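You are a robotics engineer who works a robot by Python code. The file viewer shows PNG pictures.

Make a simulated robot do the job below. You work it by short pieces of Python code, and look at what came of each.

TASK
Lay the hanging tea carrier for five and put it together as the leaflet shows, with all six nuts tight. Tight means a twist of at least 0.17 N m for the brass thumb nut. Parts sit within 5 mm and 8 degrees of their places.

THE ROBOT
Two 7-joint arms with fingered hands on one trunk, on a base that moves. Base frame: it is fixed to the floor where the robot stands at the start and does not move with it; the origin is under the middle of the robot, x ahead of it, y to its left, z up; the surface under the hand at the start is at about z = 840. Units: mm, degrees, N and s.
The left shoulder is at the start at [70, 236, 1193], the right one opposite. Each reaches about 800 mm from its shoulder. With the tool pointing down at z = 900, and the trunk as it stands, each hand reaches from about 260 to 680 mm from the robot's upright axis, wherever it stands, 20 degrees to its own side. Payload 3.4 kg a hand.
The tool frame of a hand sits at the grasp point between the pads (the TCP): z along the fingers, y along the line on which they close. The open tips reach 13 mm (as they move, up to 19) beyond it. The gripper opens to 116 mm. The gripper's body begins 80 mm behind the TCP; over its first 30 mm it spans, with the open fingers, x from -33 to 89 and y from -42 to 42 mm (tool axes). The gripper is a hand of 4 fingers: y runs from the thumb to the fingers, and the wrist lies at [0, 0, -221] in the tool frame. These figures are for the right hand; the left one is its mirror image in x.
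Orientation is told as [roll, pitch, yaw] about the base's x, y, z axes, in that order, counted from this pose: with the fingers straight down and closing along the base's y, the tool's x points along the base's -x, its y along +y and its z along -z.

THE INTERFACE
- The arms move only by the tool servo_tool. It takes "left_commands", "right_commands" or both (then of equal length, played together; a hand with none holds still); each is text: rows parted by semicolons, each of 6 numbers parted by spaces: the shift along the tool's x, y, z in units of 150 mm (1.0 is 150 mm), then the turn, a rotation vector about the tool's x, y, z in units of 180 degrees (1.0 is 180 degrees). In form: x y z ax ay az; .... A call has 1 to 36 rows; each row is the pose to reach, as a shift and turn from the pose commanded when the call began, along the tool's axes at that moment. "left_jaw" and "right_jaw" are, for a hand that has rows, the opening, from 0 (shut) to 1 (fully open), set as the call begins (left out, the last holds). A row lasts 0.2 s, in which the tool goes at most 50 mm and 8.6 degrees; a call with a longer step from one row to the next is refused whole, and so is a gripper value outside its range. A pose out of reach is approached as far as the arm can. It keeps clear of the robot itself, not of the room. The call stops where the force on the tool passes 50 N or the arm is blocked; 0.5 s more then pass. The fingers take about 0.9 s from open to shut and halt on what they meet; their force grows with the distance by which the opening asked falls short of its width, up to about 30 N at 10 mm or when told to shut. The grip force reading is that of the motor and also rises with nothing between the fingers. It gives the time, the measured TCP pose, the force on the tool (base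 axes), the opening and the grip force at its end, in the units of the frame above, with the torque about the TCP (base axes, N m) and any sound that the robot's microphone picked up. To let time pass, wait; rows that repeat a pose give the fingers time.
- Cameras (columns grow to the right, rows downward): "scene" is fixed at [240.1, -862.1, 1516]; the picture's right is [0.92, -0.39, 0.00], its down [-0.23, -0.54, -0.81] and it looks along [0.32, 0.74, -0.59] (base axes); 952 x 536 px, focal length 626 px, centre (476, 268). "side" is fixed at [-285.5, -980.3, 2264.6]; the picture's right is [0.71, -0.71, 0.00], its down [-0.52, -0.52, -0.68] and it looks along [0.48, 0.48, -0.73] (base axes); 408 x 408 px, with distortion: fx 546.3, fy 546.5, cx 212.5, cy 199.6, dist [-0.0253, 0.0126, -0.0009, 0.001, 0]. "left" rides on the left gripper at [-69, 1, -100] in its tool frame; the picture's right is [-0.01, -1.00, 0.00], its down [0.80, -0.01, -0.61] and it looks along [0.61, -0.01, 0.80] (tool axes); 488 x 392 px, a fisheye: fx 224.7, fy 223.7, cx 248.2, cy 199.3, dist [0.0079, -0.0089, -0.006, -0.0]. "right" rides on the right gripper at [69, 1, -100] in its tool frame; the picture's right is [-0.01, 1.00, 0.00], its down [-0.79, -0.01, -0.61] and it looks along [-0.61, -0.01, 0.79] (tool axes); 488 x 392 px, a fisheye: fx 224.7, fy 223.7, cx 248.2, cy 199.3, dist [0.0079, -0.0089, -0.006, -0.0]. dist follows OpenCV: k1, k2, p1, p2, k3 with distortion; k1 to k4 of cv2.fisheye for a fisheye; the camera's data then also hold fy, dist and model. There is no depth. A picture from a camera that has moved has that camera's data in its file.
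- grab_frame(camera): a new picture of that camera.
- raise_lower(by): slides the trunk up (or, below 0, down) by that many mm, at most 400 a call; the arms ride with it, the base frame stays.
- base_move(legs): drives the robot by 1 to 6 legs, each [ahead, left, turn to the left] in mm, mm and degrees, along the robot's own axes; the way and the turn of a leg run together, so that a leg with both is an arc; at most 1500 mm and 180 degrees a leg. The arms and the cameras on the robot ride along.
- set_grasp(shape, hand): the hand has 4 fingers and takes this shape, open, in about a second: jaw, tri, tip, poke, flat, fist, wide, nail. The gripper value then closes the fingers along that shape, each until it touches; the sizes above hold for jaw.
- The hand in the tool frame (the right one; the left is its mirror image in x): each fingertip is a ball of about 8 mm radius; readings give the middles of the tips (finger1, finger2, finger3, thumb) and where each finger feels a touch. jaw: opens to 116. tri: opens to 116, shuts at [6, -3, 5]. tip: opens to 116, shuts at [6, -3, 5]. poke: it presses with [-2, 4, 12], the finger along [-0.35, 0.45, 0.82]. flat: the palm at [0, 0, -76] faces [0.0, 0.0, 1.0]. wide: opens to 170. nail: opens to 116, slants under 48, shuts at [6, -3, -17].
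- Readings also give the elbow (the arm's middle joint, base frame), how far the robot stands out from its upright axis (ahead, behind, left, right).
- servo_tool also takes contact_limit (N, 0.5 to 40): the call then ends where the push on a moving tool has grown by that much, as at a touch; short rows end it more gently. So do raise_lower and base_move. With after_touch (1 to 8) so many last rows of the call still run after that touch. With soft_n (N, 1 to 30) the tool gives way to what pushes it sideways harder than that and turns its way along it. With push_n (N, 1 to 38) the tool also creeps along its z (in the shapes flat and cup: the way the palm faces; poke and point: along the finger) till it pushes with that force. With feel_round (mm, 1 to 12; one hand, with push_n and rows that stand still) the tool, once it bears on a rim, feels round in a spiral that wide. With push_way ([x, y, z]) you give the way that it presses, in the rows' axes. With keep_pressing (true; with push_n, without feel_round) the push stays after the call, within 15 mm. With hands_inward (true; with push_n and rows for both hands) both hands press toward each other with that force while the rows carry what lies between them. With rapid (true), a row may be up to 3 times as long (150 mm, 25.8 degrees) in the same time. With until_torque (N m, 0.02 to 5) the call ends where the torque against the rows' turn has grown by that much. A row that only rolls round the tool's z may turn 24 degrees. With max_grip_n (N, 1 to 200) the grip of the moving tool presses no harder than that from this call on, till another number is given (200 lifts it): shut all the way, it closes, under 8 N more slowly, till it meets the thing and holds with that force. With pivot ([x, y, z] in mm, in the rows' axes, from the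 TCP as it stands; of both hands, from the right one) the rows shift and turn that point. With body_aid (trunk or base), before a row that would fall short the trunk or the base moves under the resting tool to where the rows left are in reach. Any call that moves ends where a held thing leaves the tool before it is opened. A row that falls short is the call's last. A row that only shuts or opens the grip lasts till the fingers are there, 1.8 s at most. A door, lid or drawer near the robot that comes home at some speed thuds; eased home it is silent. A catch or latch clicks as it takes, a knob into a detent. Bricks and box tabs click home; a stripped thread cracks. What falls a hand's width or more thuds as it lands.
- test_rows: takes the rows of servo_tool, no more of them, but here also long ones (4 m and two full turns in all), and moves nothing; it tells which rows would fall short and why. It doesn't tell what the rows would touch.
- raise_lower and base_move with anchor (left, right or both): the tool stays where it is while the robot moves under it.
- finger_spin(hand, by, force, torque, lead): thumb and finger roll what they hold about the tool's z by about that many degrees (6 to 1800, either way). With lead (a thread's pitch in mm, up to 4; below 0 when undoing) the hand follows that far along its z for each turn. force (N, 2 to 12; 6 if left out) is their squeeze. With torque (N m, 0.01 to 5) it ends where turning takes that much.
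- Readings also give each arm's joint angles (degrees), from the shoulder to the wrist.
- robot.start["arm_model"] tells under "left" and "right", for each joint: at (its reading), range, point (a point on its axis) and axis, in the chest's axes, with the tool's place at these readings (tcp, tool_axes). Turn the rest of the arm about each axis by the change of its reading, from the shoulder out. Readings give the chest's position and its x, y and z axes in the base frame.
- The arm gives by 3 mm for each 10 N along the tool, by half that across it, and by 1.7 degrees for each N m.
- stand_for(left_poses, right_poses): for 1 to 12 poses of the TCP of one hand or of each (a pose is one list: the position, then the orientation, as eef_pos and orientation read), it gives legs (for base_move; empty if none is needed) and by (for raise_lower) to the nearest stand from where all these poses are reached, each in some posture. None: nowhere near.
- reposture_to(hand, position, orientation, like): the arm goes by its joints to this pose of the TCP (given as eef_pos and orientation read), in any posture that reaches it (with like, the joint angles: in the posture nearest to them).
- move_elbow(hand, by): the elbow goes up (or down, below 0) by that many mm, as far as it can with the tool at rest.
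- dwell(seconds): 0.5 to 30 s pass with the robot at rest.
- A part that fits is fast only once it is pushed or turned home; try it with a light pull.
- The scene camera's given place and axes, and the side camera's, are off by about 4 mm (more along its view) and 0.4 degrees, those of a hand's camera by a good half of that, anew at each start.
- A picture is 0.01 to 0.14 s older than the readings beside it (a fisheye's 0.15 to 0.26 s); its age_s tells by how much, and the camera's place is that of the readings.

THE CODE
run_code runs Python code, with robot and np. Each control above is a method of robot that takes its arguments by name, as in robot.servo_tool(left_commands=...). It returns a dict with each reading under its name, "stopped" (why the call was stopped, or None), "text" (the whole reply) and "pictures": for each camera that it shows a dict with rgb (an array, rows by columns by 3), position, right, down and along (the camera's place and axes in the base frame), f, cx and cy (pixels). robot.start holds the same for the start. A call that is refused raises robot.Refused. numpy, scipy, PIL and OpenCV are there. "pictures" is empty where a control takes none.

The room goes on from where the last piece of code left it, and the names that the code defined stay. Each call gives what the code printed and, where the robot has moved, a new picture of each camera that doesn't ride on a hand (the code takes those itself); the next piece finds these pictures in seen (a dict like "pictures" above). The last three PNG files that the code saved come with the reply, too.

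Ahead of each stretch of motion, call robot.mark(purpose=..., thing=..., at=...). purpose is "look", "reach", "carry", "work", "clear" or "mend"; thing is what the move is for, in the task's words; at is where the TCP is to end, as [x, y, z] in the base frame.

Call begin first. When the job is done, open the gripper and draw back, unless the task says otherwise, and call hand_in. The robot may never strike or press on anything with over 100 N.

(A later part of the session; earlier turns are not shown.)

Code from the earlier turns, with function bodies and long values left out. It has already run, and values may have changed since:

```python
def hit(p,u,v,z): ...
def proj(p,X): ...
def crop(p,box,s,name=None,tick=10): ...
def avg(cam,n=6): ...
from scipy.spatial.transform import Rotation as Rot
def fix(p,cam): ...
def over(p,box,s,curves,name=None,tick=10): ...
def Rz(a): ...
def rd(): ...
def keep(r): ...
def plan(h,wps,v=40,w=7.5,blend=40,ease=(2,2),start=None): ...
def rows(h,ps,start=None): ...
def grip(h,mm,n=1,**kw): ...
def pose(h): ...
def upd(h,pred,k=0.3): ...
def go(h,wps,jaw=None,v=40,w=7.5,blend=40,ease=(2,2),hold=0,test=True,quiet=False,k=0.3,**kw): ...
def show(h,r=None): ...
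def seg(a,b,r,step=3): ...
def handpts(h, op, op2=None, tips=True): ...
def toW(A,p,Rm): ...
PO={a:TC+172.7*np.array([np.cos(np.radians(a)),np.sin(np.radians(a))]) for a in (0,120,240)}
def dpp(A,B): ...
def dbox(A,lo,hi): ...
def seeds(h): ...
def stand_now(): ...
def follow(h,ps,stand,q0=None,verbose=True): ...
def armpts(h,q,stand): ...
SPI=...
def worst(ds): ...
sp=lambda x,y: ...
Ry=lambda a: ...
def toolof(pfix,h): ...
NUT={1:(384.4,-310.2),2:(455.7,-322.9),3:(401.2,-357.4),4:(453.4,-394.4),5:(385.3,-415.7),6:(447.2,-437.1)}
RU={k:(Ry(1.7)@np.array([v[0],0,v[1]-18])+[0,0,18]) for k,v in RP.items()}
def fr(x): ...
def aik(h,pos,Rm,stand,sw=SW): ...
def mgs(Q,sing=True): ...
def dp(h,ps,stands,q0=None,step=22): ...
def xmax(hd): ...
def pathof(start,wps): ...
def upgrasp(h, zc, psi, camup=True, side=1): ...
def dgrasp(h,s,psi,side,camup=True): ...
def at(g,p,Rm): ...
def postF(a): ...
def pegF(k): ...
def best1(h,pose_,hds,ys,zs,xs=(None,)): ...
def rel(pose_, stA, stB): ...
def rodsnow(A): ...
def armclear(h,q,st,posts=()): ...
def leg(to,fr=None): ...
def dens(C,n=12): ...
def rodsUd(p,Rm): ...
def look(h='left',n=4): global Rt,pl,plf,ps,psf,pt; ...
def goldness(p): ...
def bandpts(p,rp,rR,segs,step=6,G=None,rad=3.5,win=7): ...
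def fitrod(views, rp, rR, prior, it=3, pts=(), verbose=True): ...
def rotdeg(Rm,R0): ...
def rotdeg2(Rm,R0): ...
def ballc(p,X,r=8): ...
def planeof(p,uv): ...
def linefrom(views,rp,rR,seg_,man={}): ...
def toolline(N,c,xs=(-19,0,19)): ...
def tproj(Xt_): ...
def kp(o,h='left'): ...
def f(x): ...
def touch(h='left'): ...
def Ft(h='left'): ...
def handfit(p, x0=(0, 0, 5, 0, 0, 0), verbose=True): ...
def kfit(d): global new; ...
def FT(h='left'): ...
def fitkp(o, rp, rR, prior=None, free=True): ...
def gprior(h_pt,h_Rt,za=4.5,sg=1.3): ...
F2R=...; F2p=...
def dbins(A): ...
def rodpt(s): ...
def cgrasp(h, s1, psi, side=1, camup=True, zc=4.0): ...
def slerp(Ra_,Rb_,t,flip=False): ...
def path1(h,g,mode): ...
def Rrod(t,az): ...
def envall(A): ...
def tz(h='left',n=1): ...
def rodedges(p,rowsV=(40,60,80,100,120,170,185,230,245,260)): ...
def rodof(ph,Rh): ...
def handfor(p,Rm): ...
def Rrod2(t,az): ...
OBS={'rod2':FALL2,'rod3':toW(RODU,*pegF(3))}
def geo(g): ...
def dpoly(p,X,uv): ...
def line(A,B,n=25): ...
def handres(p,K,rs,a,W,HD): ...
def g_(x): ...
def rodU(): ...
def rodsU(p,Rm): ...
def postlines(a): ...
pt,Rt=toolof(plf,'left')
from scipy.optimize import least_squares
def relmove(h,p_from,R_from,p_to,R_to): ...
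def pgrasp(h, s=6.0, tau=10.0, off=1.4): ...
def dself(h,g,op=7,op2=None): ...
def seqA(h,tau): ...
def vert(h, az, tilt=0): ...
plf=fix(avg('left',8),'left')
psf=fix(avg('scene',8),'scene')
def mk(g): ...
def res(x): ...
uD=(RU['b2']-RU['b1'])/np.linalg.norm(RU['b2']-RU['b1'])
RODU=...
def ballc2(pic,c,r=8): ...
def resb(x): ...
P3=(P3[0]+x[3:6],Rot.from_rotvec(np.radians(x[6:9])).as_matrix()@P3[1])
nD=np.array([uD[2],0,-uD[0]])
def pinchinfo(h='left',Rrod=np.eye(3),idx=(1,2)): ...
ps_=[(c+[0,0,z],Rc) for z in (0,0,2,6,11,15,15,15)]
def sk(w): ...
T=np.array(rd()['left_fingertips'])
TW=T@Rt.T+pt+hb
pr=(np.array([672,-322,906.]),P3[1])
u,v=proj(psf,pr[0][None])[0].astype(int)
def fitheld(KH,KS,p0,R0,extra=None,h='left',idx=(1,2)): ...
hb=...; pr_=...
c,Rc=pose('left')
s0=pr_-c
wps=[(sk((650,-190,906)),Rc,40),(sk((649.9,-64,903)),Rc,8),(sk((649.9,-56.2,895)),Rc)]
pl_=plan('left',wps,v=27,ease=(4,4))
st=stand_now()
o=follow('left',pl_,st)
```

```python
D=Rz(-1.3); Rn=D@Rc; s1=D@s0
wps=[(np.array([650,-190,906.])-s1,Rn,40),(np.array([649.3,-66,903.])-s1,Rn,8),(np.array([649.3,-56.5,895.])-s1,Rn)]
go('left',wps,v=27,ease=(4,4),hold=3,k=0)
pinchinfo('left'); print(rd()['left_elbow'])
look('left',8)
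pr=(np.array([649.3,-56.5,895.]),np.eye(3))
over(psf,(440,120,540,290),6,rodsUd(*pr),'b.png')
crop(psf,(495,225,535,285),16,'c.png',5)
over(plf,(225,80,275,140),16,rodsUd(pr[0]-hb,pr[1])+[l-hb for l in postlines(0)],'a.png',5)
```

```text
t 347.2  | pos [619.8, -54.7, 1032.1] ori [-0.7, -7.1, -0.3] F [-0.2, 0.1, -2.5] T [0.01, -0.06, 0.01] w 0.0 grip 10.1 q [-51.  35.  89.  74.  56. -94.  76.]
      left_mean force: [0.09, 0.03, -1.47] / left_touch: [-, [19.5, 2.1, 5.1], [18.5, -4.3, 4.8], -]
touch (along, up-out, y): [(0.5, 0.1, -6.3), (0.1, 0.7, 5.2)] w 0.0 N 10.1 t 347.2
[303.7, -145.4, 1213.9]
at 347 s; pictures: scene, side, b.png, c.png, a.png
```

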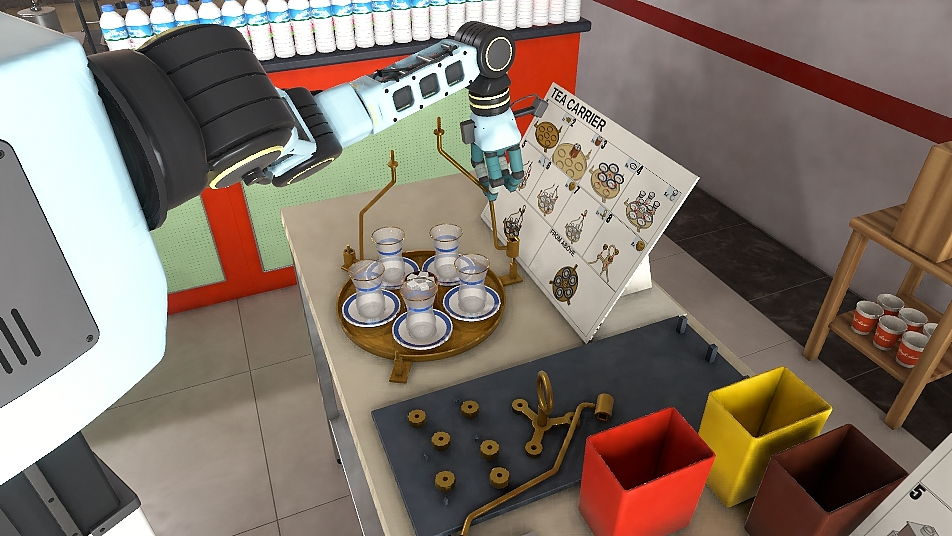

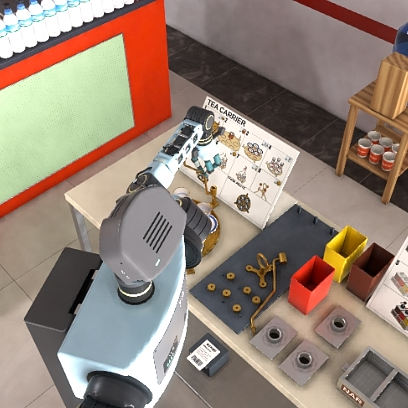

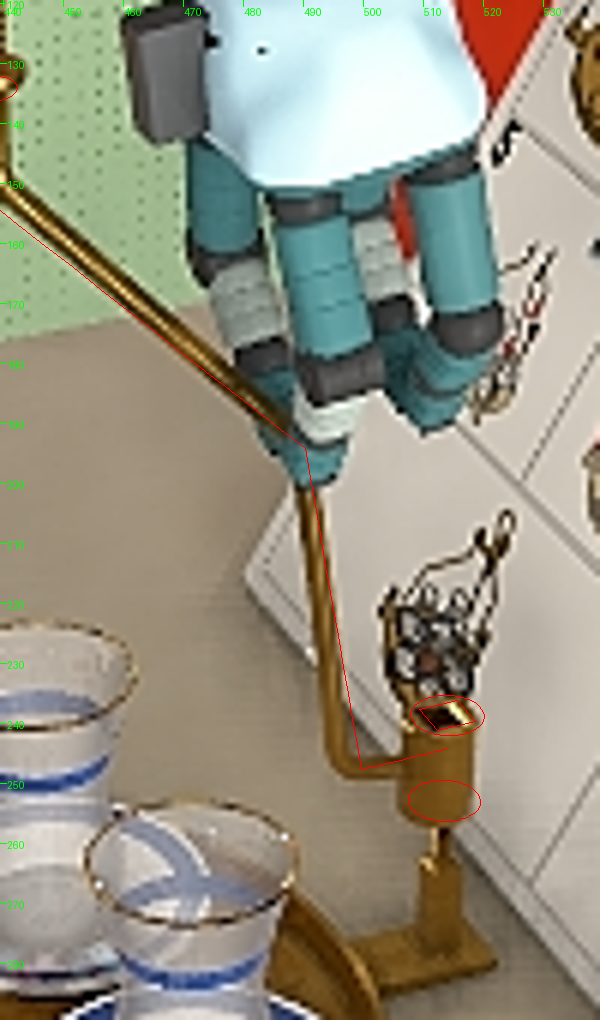

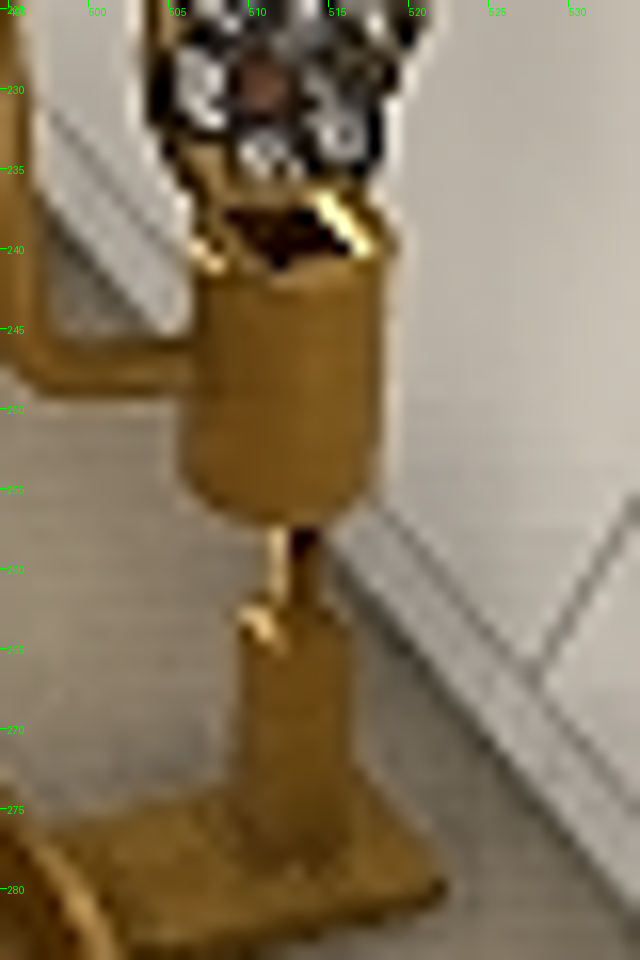

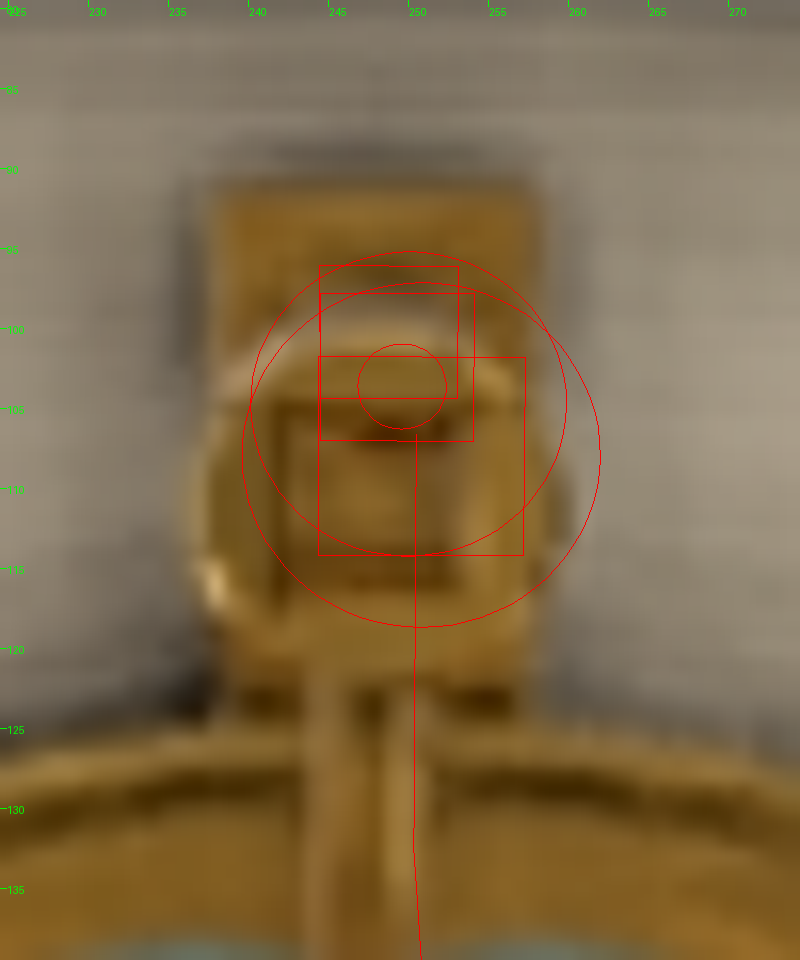

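```python
c,Rc=pose('left'); z0=894.5
seq=[(1.3,-.15,894),(2.6,-.3,892.5),(2.6,-.3,890),(2.6,-.3,886),(2.6,-.3,881),(2.6,-.3,877.3),(2.6,-.3,875.7),(2.6,-.3,874.2),(2.6,-.3,872.7),(2.6,-.3,871),(2.4,-.2,868),(2.0,0,863),(1.6,.2,858),(1.2,.4,853),(1,.5,849),(1,.5,846.5),(1,.5,845.2),(1,.5,844),(1,.5,842.8),(1,.5,841.8)]
ps_=[(c+np.array([a,b,z-z0]),Rc) for a,b,z in seq]
r=keep(robot.servo_tool(left_commands=rows('left',ps_),contact_limit=3))
upd('left',None if r['stopped'] else ps_[-1],0); show('left'); pinchinfo('left')
look('left',8); pr=(np.array([*PO[0],844.]),np.eye(3))
over(psf,(425,130,540,295),6,rodsUd(*pr),'b.png')
crop(psf,(495,235,535,290),16,'c.png',5)
crop(plf,(200,70,300,300),4.5,'a.png')
```

```text
t 352.1 STOP:stopped in row 20 (left hand): the force on the tool changed by as much as was asked; the commanded pose now lies on the row's line, as far along as the tool got | pos [619.8, -55.6, 983.1] ori [-0.7, -7.0, -0.3] F [-1.4, -0.4, 1.9] T [0.01, 0.08, -0.02] w 0.0 grip 10.0 q [-47.  34.  84.  70.  53. -88.  74.]
      left_touch: [-, [18.7, 1.9, 4.7], [18.6, -4.8, 4.6], -]
touch (along, up-out, y): [(-0.5, 0.8, -5.6), (0.3, 0.8, 4.7)] w 0.0 N 10.0 t 352.1
at 352 s; pictures: scene, side, b.png, c.png, a.png
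```

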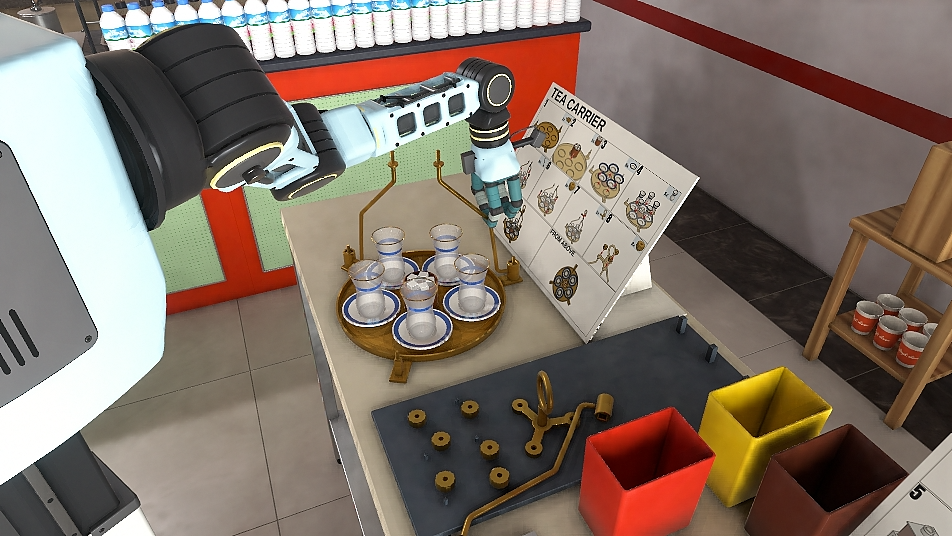

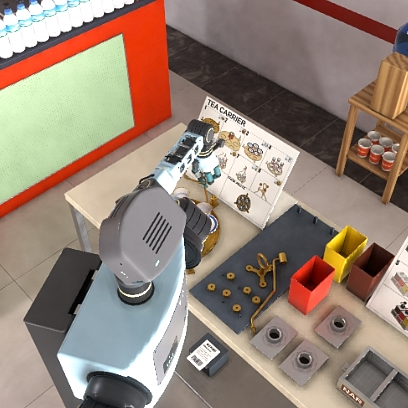

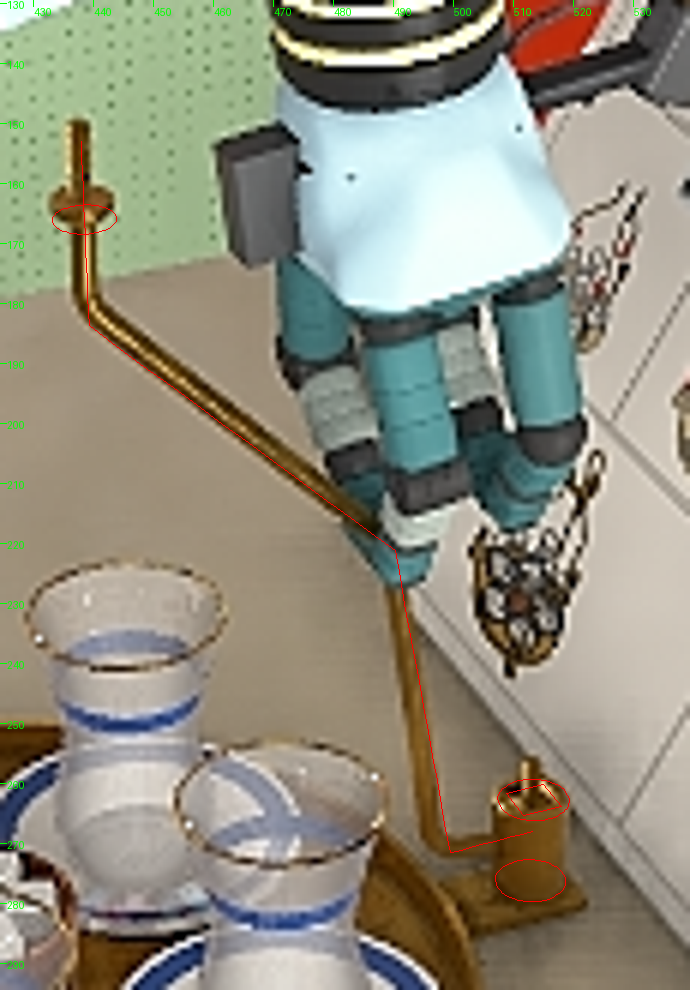

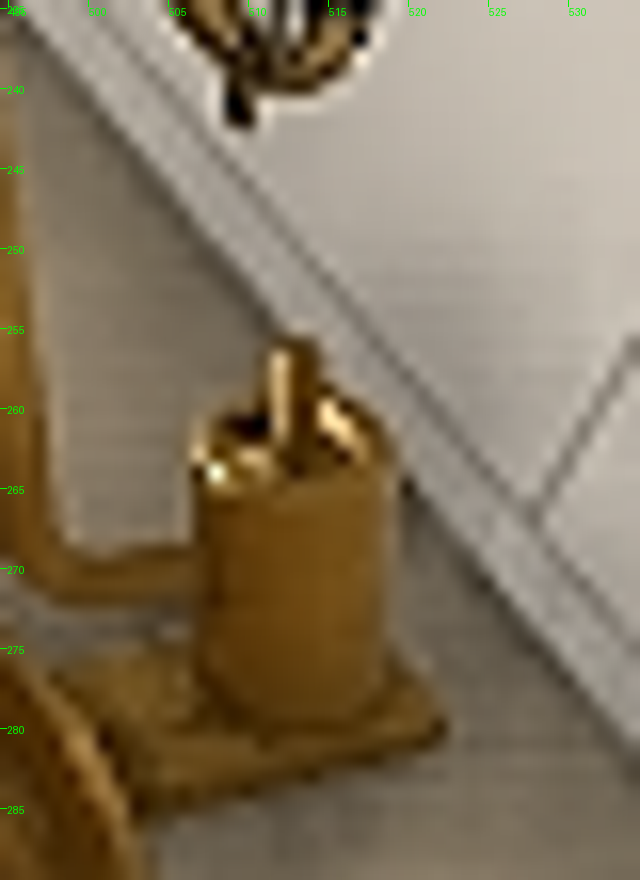

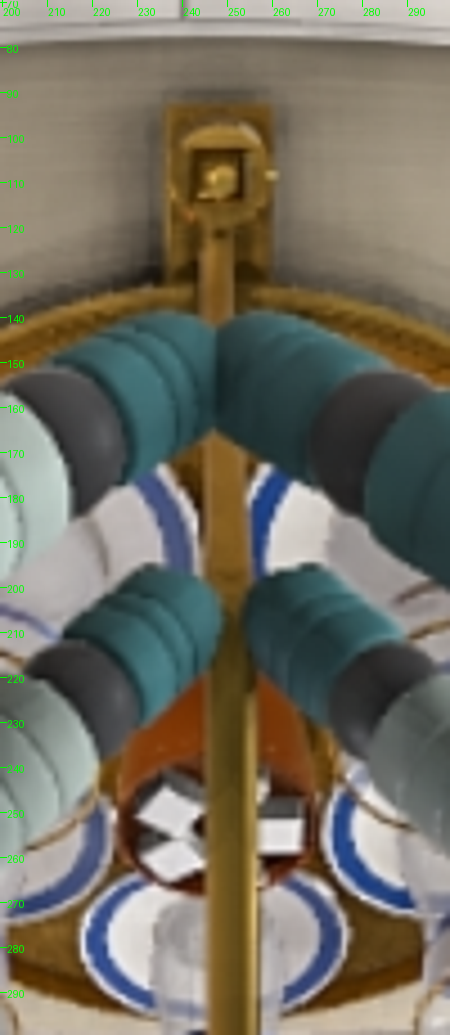

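```python
OBS['rod3']=toW(RODU,np.array([*PO[0],844.]),np.eye(3))
psf=fix(avg('scene',8),'scene'); sd8=fix(avg('side',8),'side')
crop(psf,(450,380,630,536),6,'a.png'); crop(sd8,(215,240,305,345),10,'b.png',5)
crop(psf,(560,385,625,435),16,'c.png',5)
```

```text
at 352 s; pictures: a.png, b.png, c.png
```

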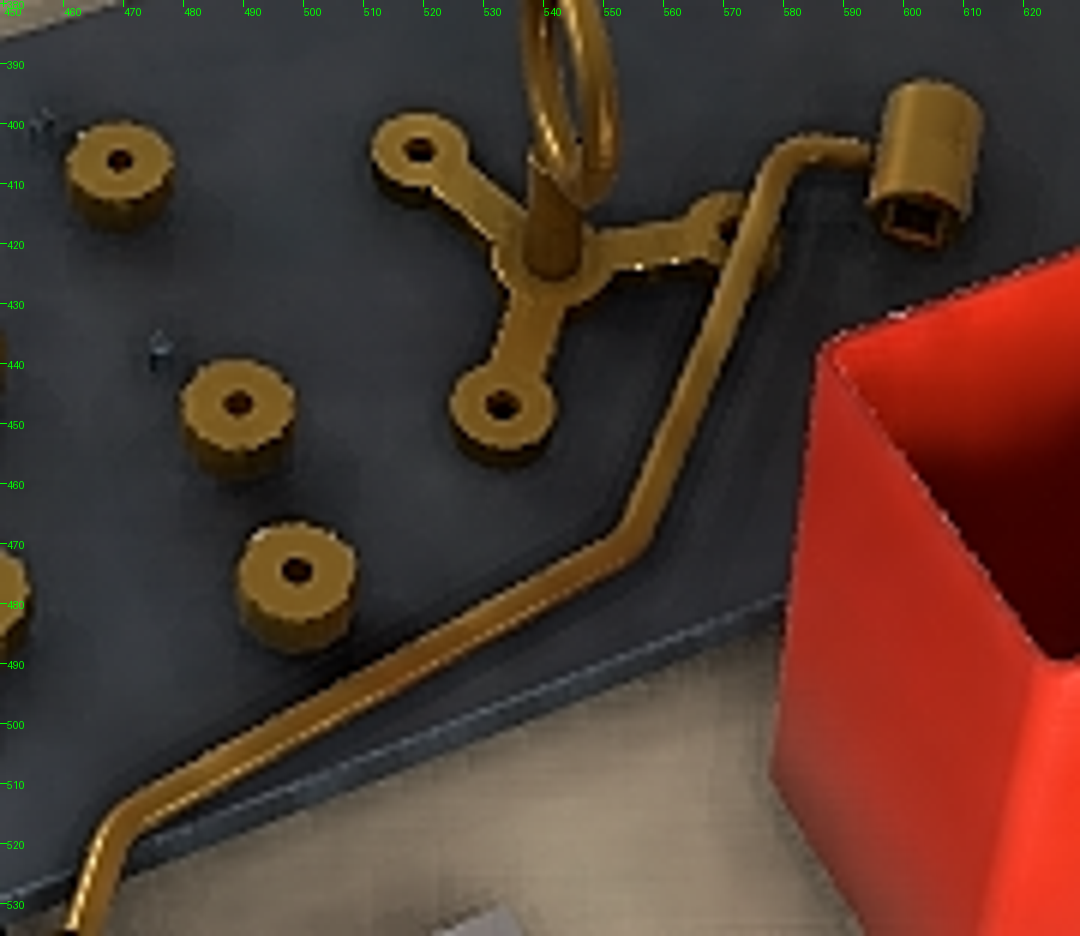

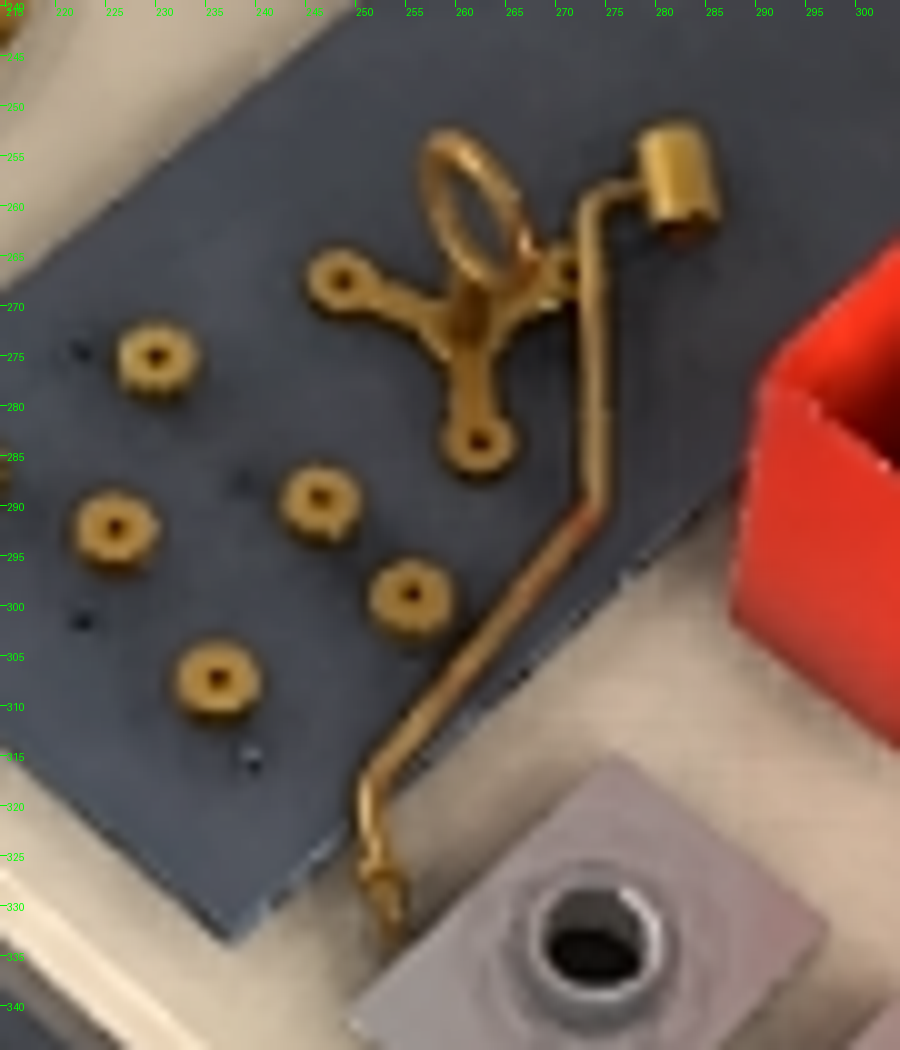

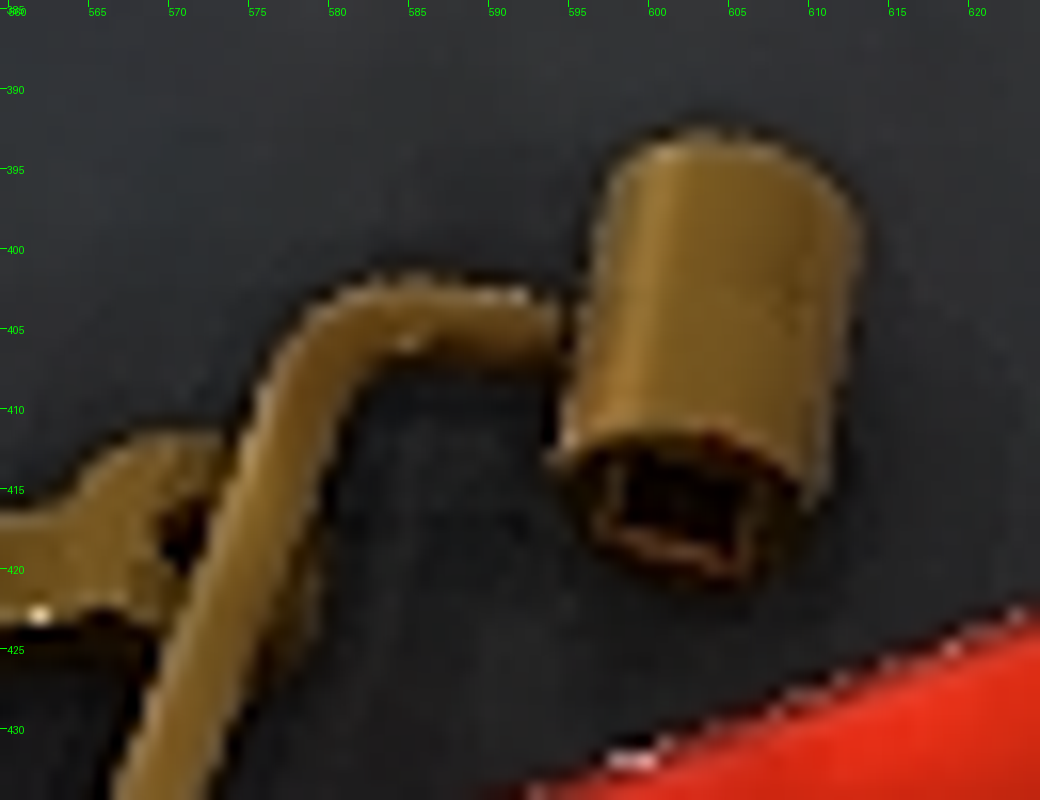

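```python
RU['low']=np.array([-28.5,0,17.5]); RU['arm']=np.array([0,0,17.5]); uU=(RU['b1']-RU['low'])/np.linalg.norm(RU['b1']-RU['low'])
o=[(psf,RU[k],*v,sg) for k,v,sg in (('sock',(602.3,416.5),.6),('bot',(605,398),.8),('low',(580,402.3),1),('b1',(555,469.5),.8),('b2',(468.5,516),.8))]
o+=[(sd8,RU[k],*v,.6) for k,v in (('sock',(283,261.3)),('bot',(281.3,253.5)),('low',(273.5,258.8)),('b1',(274.2,290.3)),('b2',(251.2,318)),('col',(252.5,327)),('tip',(253.7,333)))]
F2p,F2R=fitkp(o,F2p,F2R,prior=lambda p,Rm:np.array([((p+Rm@[0,0,15])[2]-859.5)/2,((p+Rm@RU['b2'])[2]-852.5)/2]))
for k in RU: print(k,(F2p+F2R@RU[k]).round(1))
print(F2R.round(3))
over(psf,(450,380,630,536),6,rodsUd(F2p,F2R),'a.png')
for k,(u,v),z in (('mat edge',(570,481),849),('mat edge',(470,521),849),('red corner',(587,438),967),('red bottom',(578,508),838.5),('n6',(499,474.5),864),('n4',(489,446.5),864),('h3',(533,447),856)): print(k,hit(psf,u,v,z).round(1))
```

```text
res [-1.1 -1.1 -0.6  0.3  2.1  0.7  0.1  0.4  0.6 -0.7 -0.1  1.2  0.   1.
  0.2  0.4  0.1 -0.9 -0.2 -0.8  0.1 -0.  -0.2  1.3  0.9 -0.5]
sock [ 613.9 -404.4  859.6]
low [ 599.2 -377.4  863.8]
b1 [ 517.9 -451.   853.1]
b2 [ 395.9 -465.8  851.6]
col [ 377.2 -488.9  848.2]
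tip [ 364.  -505.2  845.8]
bot [ 632.4 -381.5  863. ]
arm [ 621.5 -395.   861. ]
[[ 0.78   0.006 -0.626]
 [-0.618 -0.149 -0.772]
 [-0.098  0.989 -0.113]]
mat edge [ 528.7 -469.9  849. ]
mat edge [ 394.9 -471.3  849. ]
red corner [ 521.8 -499.   967. ]
red bottom [ 523.2 -500.4  838.5]
n6 [ 447.5 -436.8  864. ]
n4 [ 453.2 -394.   864. ]
h3 [ 507.4 -411.2  856. ]
at 352 s; pictures: a.png
```

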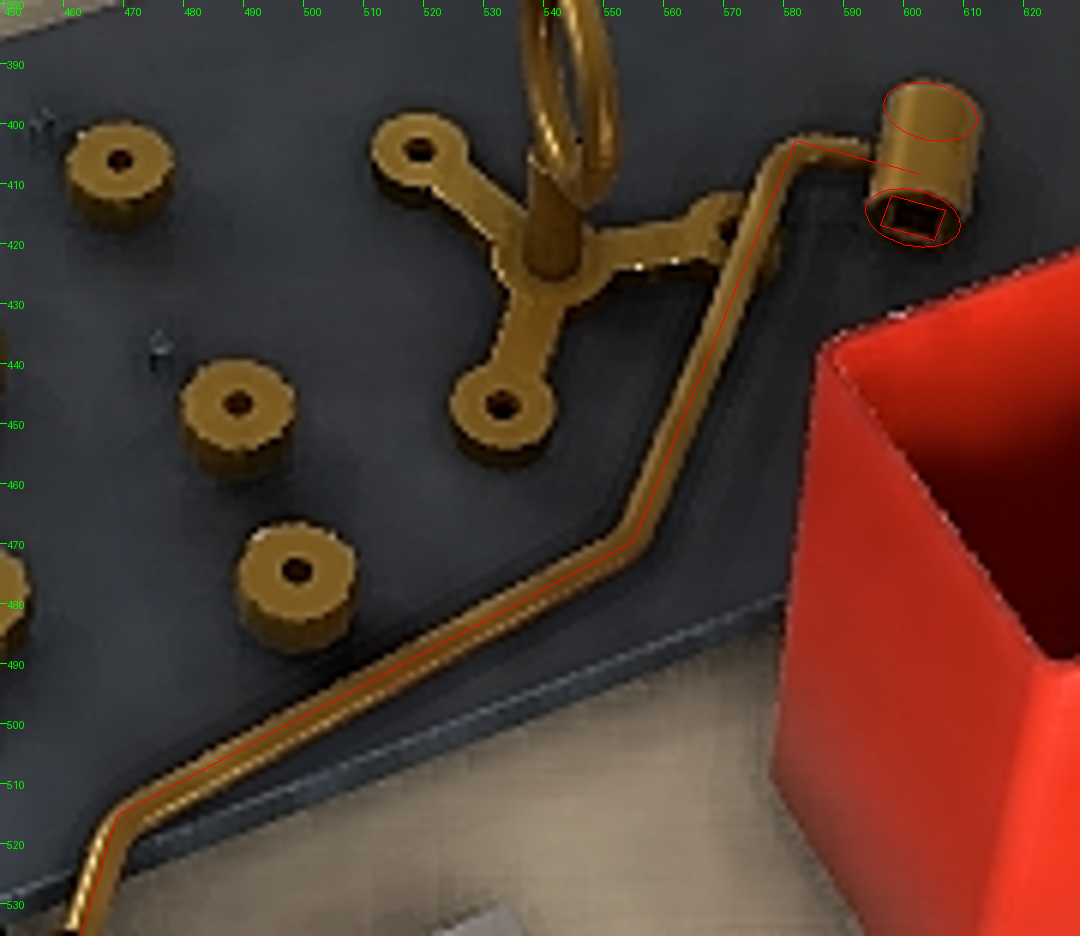

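```python
RODU=np.vstack([seg((0,0,6),(0,0,24),11),seg(RU['arm'],RU['low'],3.5),seg(RU['low'],RU['b1'],3.5),seg(RU['b1'],RU['b2'],3.5),seg(RU['b2'],RU['tip'],3.5),[[*RU['col'],8]]])
def dbins(A): return min(dbox(A,(521,-590,838),(637,-498,969)),dbox(A,(688,-800,838),(800,-494,970)))
az0=np.degrees(np.arctan2(F2R[1,2],F2R[0,2])); print(az0)
def lying(az,piv):
    z=np.array([np.cos(np.radians(az)),np.sin(np.radians(az)),0]); x=np.array([-z[1],z[0],0])*np.cos(.053)+[0,0,np.sin(.053)]; Rm=np.array([x,np.cross(z,x),z]).T
    p=np.array([*piv,0])-Rm@[-131,0,221]; p[2]=859.5; return p,Rm
e0=(F2p+F2R@[-131,0,221])[:2]; print(e0)
OBS.pop('rod2',None)
gS=cgrasp('left',-52,87,1)
NUTS=np.array([[*v[:2],858,12] for v in (NUT.values() if isinstance(NUT,dict) else NUT)])
for dx in (60,80,100,120,140):
    for rot in (0,6,12,18,24):
        L=lying(az0+rot,e0+[dx,0]); G=at(gS,*L); d=envall(toW(handpts('left',17),*G)); Rw=toW(RODU,*L)
        print(dx,rot,'sock',(L[0]+L[1]@[0,0,15]).round(),{k:round(d[k]) for k in('bins','spider','leaf')},'rod-spider',round(dpp(Rw,SPI)),'rod-nuts',round(dpp(Rw,NUTS)),'rod-bin',round(dbins(Rw)))
```

```text
-129.05956024896014
[ 391.89579957 -471.00863351]
60 0 sock [ 683. -393.  860.] {'bins': -2, 'spider': -4, 'leaf': 151} rod-spider 19 rod-nuts 15 rod-bin 36
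60 6 sock [ 674. -370.  860.] {'bins': 4, 'spider': -16, 'leaf': 144} rod-spider 9 rod-nuts 14 rod-bin 43
60 12 sock [ 662. -347.  860.] {'bins': 14, 'spider': -28, 'leaf': 138} rod-spider -1 rod-nuts 14 rod-bin 49
60 18 sock [ 648. -326.  860.] {'bins': 24, 'spider': -40, 'leaf': 129} rod-spider -8 rod-nuts 13 rod-bin 55
60 24 sock [ 632. -306.  860.] {'bins': 34, 'spider': -31, 'leaf': 123} rod-spider -9 rod-nuts 12 rod-bin 60
80 0 sock [ 703. -393.  860.] {'bins': -2, 'spider': 10, 'leaf': 140} rod-spider 22 rod-nuts 25 rod-bin 34
80 6 sock [ 694. -370.  860.] {'bins': 4, 'spider': -1, 'leaf': 133} rod-spider 13 rod-nuts 25 rod-bin 38
80 12 sock [ 682. -347.  860.] {'bins': 14, 'spider': -12, 'leaf': 125} rod-spider 4 rod-nuts 24 rod-bin 43
80 18 sock [ 668. -326.  860.] {'bins': 24, 'spider': -22, 'leaf': 119} rod-spider -4 rod-nuts 24 rod-bin 46
80 24 sock [ 652. -306.  860.] {'bins': 34, 'spider': -28, 'leaf': 111} rod-spider -9 rod-nuts 23 rod-bin 47
100 0 sock [ 723. -393.  860.] {'bins': -2, 'spider': 26, 'leaf': 130} rod-spider 24 rod-nuts 40 rod-bin 31
100 6 sock [ 714. -370.  860.] {'bins': 4, 'spider': 16, 'leaf': 124} rod-spider 17 rod-nuts 41 rod-bin 34
100 12 sock [ 702. -347.  860.] {'bins': 14, 'spider': 7, 'leaf': 116} rod-spider 11 rod-nuts 40 rod-bin 32
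100 18 sock [ 688. -326.  860.] {'bins': 24, 'spider': -3, 'leaf': 109} rod-spider 3 rod-nuts 39 rod-bin 30
100 24 sock [ 672. -306.  860.] {'bins': 34, 'spider': -11, 'leaf': 101} rod-spider -5 rod-nuts 39 rod-bin 28
120 0 sock [ 743. -393.  860.] {'bins': -2, 'spider': 37, 'leaf': 121} rod-spider 26 rod-nuts 52 rod-bin 18
120 6 sock [ 734. -370.  860.] {'bins': 4, 'spider': 31, 'leaf': 114} rod-spider 22 rod-nuts 55 rod-bin 15
120 12 sock [ 722. -347.  860.] {'bins': 14, 'spider': 25, 'leaf': 108} rod-spider 17 rod-nuts 57 rod-bin 13
120 18 sock [ 708. -326.  860.] {'bins': 24, 'spider': 16, 'leaf': 99} rod-spider 11 rod-nuts 57 rod-bin 10
120 24 sock [ 692. -306.  860.] {'bins': 34, 'spider': 8, 'leaf': 94} rod-spider 4 rod-nuts 56 rod-bin 8
140 0 sock [ 763. -393.  860.] {'bins': -2, 'spider': 52, 'leaf': 114} rod-spider 28 rod-nuts 67 rod-bin 2
140 6 sock [ 754. -370.  860.] {'bins': 4, 'spider': 45, 'leaf': 105} rod-spider 26 rod-nuts 70 rod-bin 0
140 12 sock [ 742. -347.  860.] {'bins': 14, 'spider': 38, 'leaf': 99} rod-spider 23 rod-nuts 72 rod-bin -2
140 18 sock [ 728. -326.  860.] {'bins': 24, 'spider': 31, 'leaf': 93} rod-spider 19 rod-nuts 74 rod-bin -4
140 24 sock [ 712. -306.  860.] {'bins': 34, 'spider': 26, 'leaf': 85} rod-spider 14 rod-nuts 75 rod-bin -4
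at 352 s; pictures: none, as the robot has not moved
```

```python
OBS['rod2']=toW(RODU,F2p,F2R)
def sockgrasp(c,az,pitch):
    # finger2/3 pair on the socket's end faces; az = azimuth of the rod's z axis, pitch = its dip
    Rm=vert('left',az+90); Rm=Rot.from_rotvec(np.radians(pitch)*np.array([-np.sin(np.radians(az)),np.cos(np.radians(az)),0])).as_matrix()@Rm
    return np.array(c)-Rm@[19.2,0,5],Rm
sc0=F2p+F2R@[0,0,15]; D1=sockgrasp(sc0+[0,0,.7],az0,4); print(D1[0],D1[1].round(2))
c,Rc=pose('left')
wps=[(c+[9,0,30],Rc,14),(c+[20,-130,45],Rz(-12)@Rc,60),(D1[0]+[0,8,110],D1[1],50),(D1[0]+[0,0,30],D1[1])]
pl_=plan('left',wps,v=40); st=stand_now(); o=follow('left',pl_,st)
for p_,R_ in pl_[:4]: print(envall(toW(handpts('left',17),p_,R_))['rod3'])
print(worst([envall(toW(handpts('left',44),p_,R_)) for p_,R_ in pl_[3:]]),worst([envall(toW(handpts('left',44),*D1))]))
print(min(dpp(armpts('left',q,st),np.vstack([OBS['rod1'],OBS['rod3']])) for q,e in o))
robot.mark(purpose='clear',thing='third rod',at=[float(v) for v in c+[9,0,30]])
grip('left',17,1)
robot.mark(purpose='reach',thing='fallen second rod, by its socket',at=[float(v) for v in D1[0]])
go('left',wps,jaw=44,v=40,ease=(3,3),hold=2,k=0)
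look('left',8); T=np.array(rd()['left_fingertips']); TW=T@Rt.T+pt; print(T,pt)
over(psf,(560,320,680,440),8,rodsUd(F2p,F2R)+[ballc2(psf,t) for t in TW],'b.png')
over(plf,(170,120,330,300),6,rodsUd(F2p,F2R)+[ballc2(plf,t) for t in TW],'a.png')
```

```text
[ 637.70665398 -405.46201206  866.94829948] [[-0.78  0.63  0.04]
 [ 0.63  0.77  0.05]
 [ 0.    0.07 -1.  ]]
    [-48.  35.  85.  70.  54. -90.  74.] 0.0
    [-48.  35.  83.  80.  55. -94.  79.] 0.0
    [-45.  35.  76.  91.  55. -97.  84.] 0.0
    [-43.  37.  66.  97.  54. -97.  88.] 0.0
    [-38.  42.  54. 100.  52. -96.  92.] 0.0
    [-30.  49.  37.  97.  51. -94.  94.] 0.0
    [-24.  47.  26.  89.  48. -86.  93.] 0.0
    [-22.  47.  24.  87.  47. -84.  93.] 0.0
8.694717487906225
19.70465589249613
34.6879170141037
59.91836753851318
{'leaf': 82, 'glass': 85, 'bins': 27, 'table': 38, 'spider': 34, 'rod3': 55, 'rod1': 149, 'rod2': 17} {'leaf': 95, 'glass': 233, 'bins': 13, 'table': 8, 'spider': 17, 'rod3': 278, 'rod1': 375, 'rod2': 2}
53.68115597673217
t 353.5  | pos [620.4, -55.6, 983.4] ori [-0.7, -7.1, -0.3] F [-0.5, -0.2, -0.2] T [0.01, 0.01, 0.02] w 16.6 grip 0.0 q [-47.  34.  84.  70.  53. -88.  74.]
      left_mean force: [-0.33, -0.2, 0.69]
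t 357.6  | pos [636.8, -404.3, 894.5] ori [4.2, 0.2, -39.2] F [0.2, 0.3, 0.4] T [0.03, 0.0, -0.01] w 42.8 grip 0.1 q [-23.  47.  24.  87.  47. -83.  93.]
      left_mean force: [0.06, 0.06, -0.06]
[[-19.5  30.    5.2]
 [ 19.2  30.4   5.2]
 [ 19.  -30.3   4.7]
 [-18.6 -30.2   5. ]] [ 637.07652925 -403.64868177  893.53776851]
at 358 s; pictures: scene, side, b.png, a.png
```

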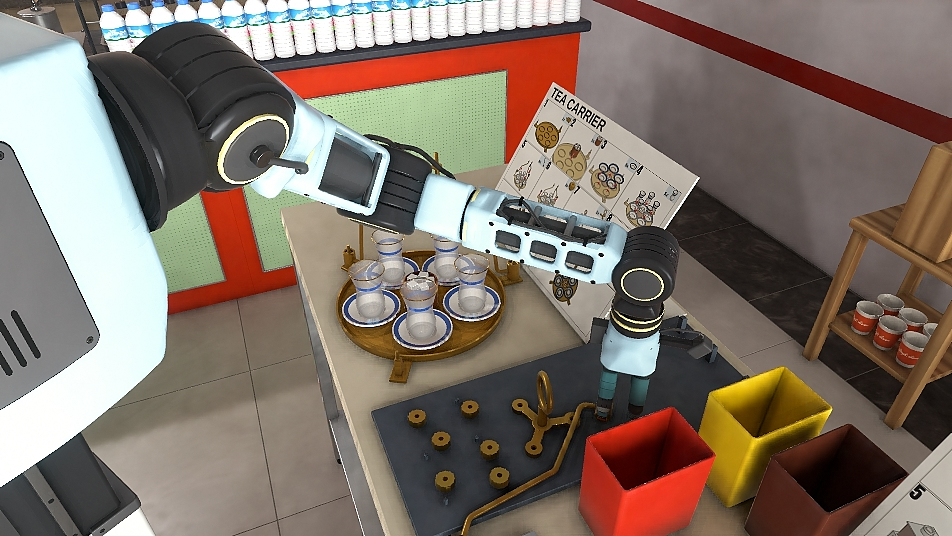

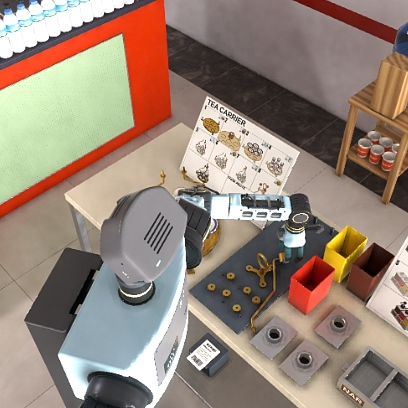

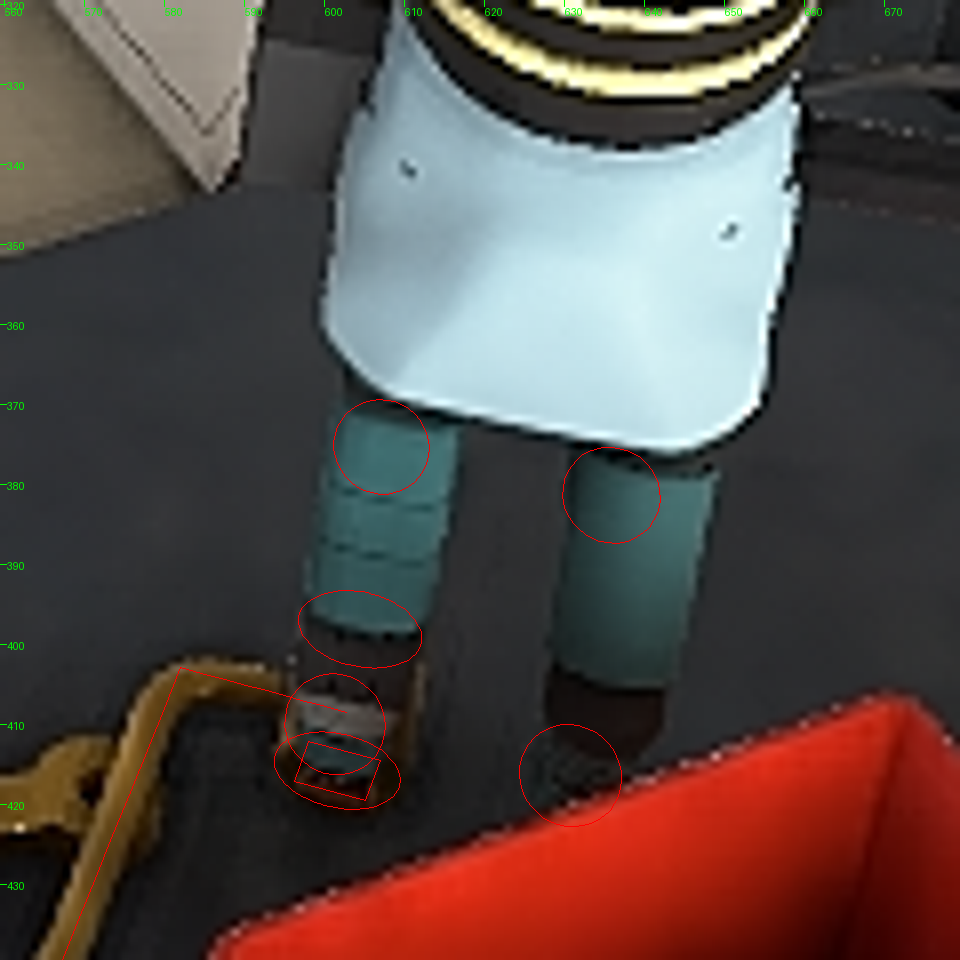

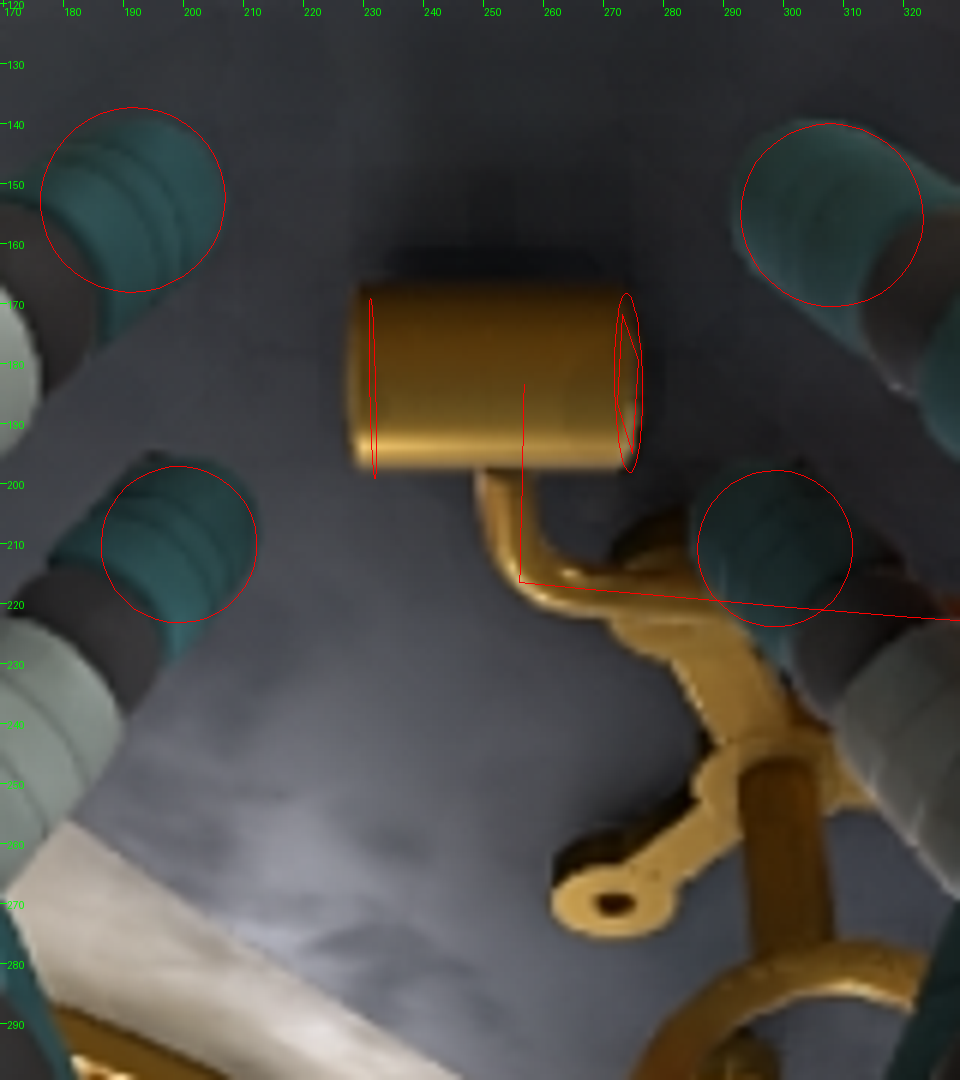

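```python
print(rd()['left_elbow'])
c,Rc=pose('left'); d=D1[0]+[1.0,0,0.3]-pt; print(d)
ps_=[(c+[d[0]*a,d[1]*a,d[2]*b],Rc) for a,b in ((.4,.15),(.8,.33),(1,.51),(1,.69),(1,.84),(1,.94),(1,1))]
r=keep(robot.servo_tool(left_commands=rows('left',ps_),contact_limit=3)); upd('left',None if r['stopped'] else ps_[-1],0); show('left')
if not r['stopped']:
    grip('left',0,1,max_grip_n=12); touch()
look('left',8); T=np.array(rd()['left_fingertips']); TW=T@Rt.T+pt
crop(psf,(450,340,680,536),4.5,'b.png')
over(plf,(170,120,330,300),6,rodsUd(F2p,F2R),'a.png')
```

```text
[390.0, -234.0, 1168.4]
[  1.63012473  -1.8133303  -26.28946904]
t 359.4  | pos [640.5, -407.1, 869.9] ori [4.2, 0.2, -39.2] F [-0.1, 0.5, -0.2] T [-0.02, 0.01, 0.02] w 42.8 grip 0.0 q [-20.  46.  20.  82.  46. -80.  92.]
t 361.6  | pos [640.5, -407.1, 869.5] ori [4.2, 0.2, -39.2] F [-0.6, 0.6, -0.4] T [-0.06, 0.01, -0.01] w 4.5 grip 12.4 q [-20.  46.  20.  82.  46. -80.  92.]
      left_mean force: [-0.32, -0.15, -0.12] / left_touch: [-, [18.5, 15.2, -0.2], [17.2, -15.0, 0.0], -]
tips [[-18.0, 6.8, 4.2], [19.4, 19.3, 4.2], [18.7, -17.3, 3.7], [-19.9, -3.1, 3.8]] 
 touch-tip dz [None, np.float64(-4.4), np.float64(-3.7), None] touch z [None, -0.2, 0.0, None]
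at 362 s; pictures: scene, side, b.png, a.png
```

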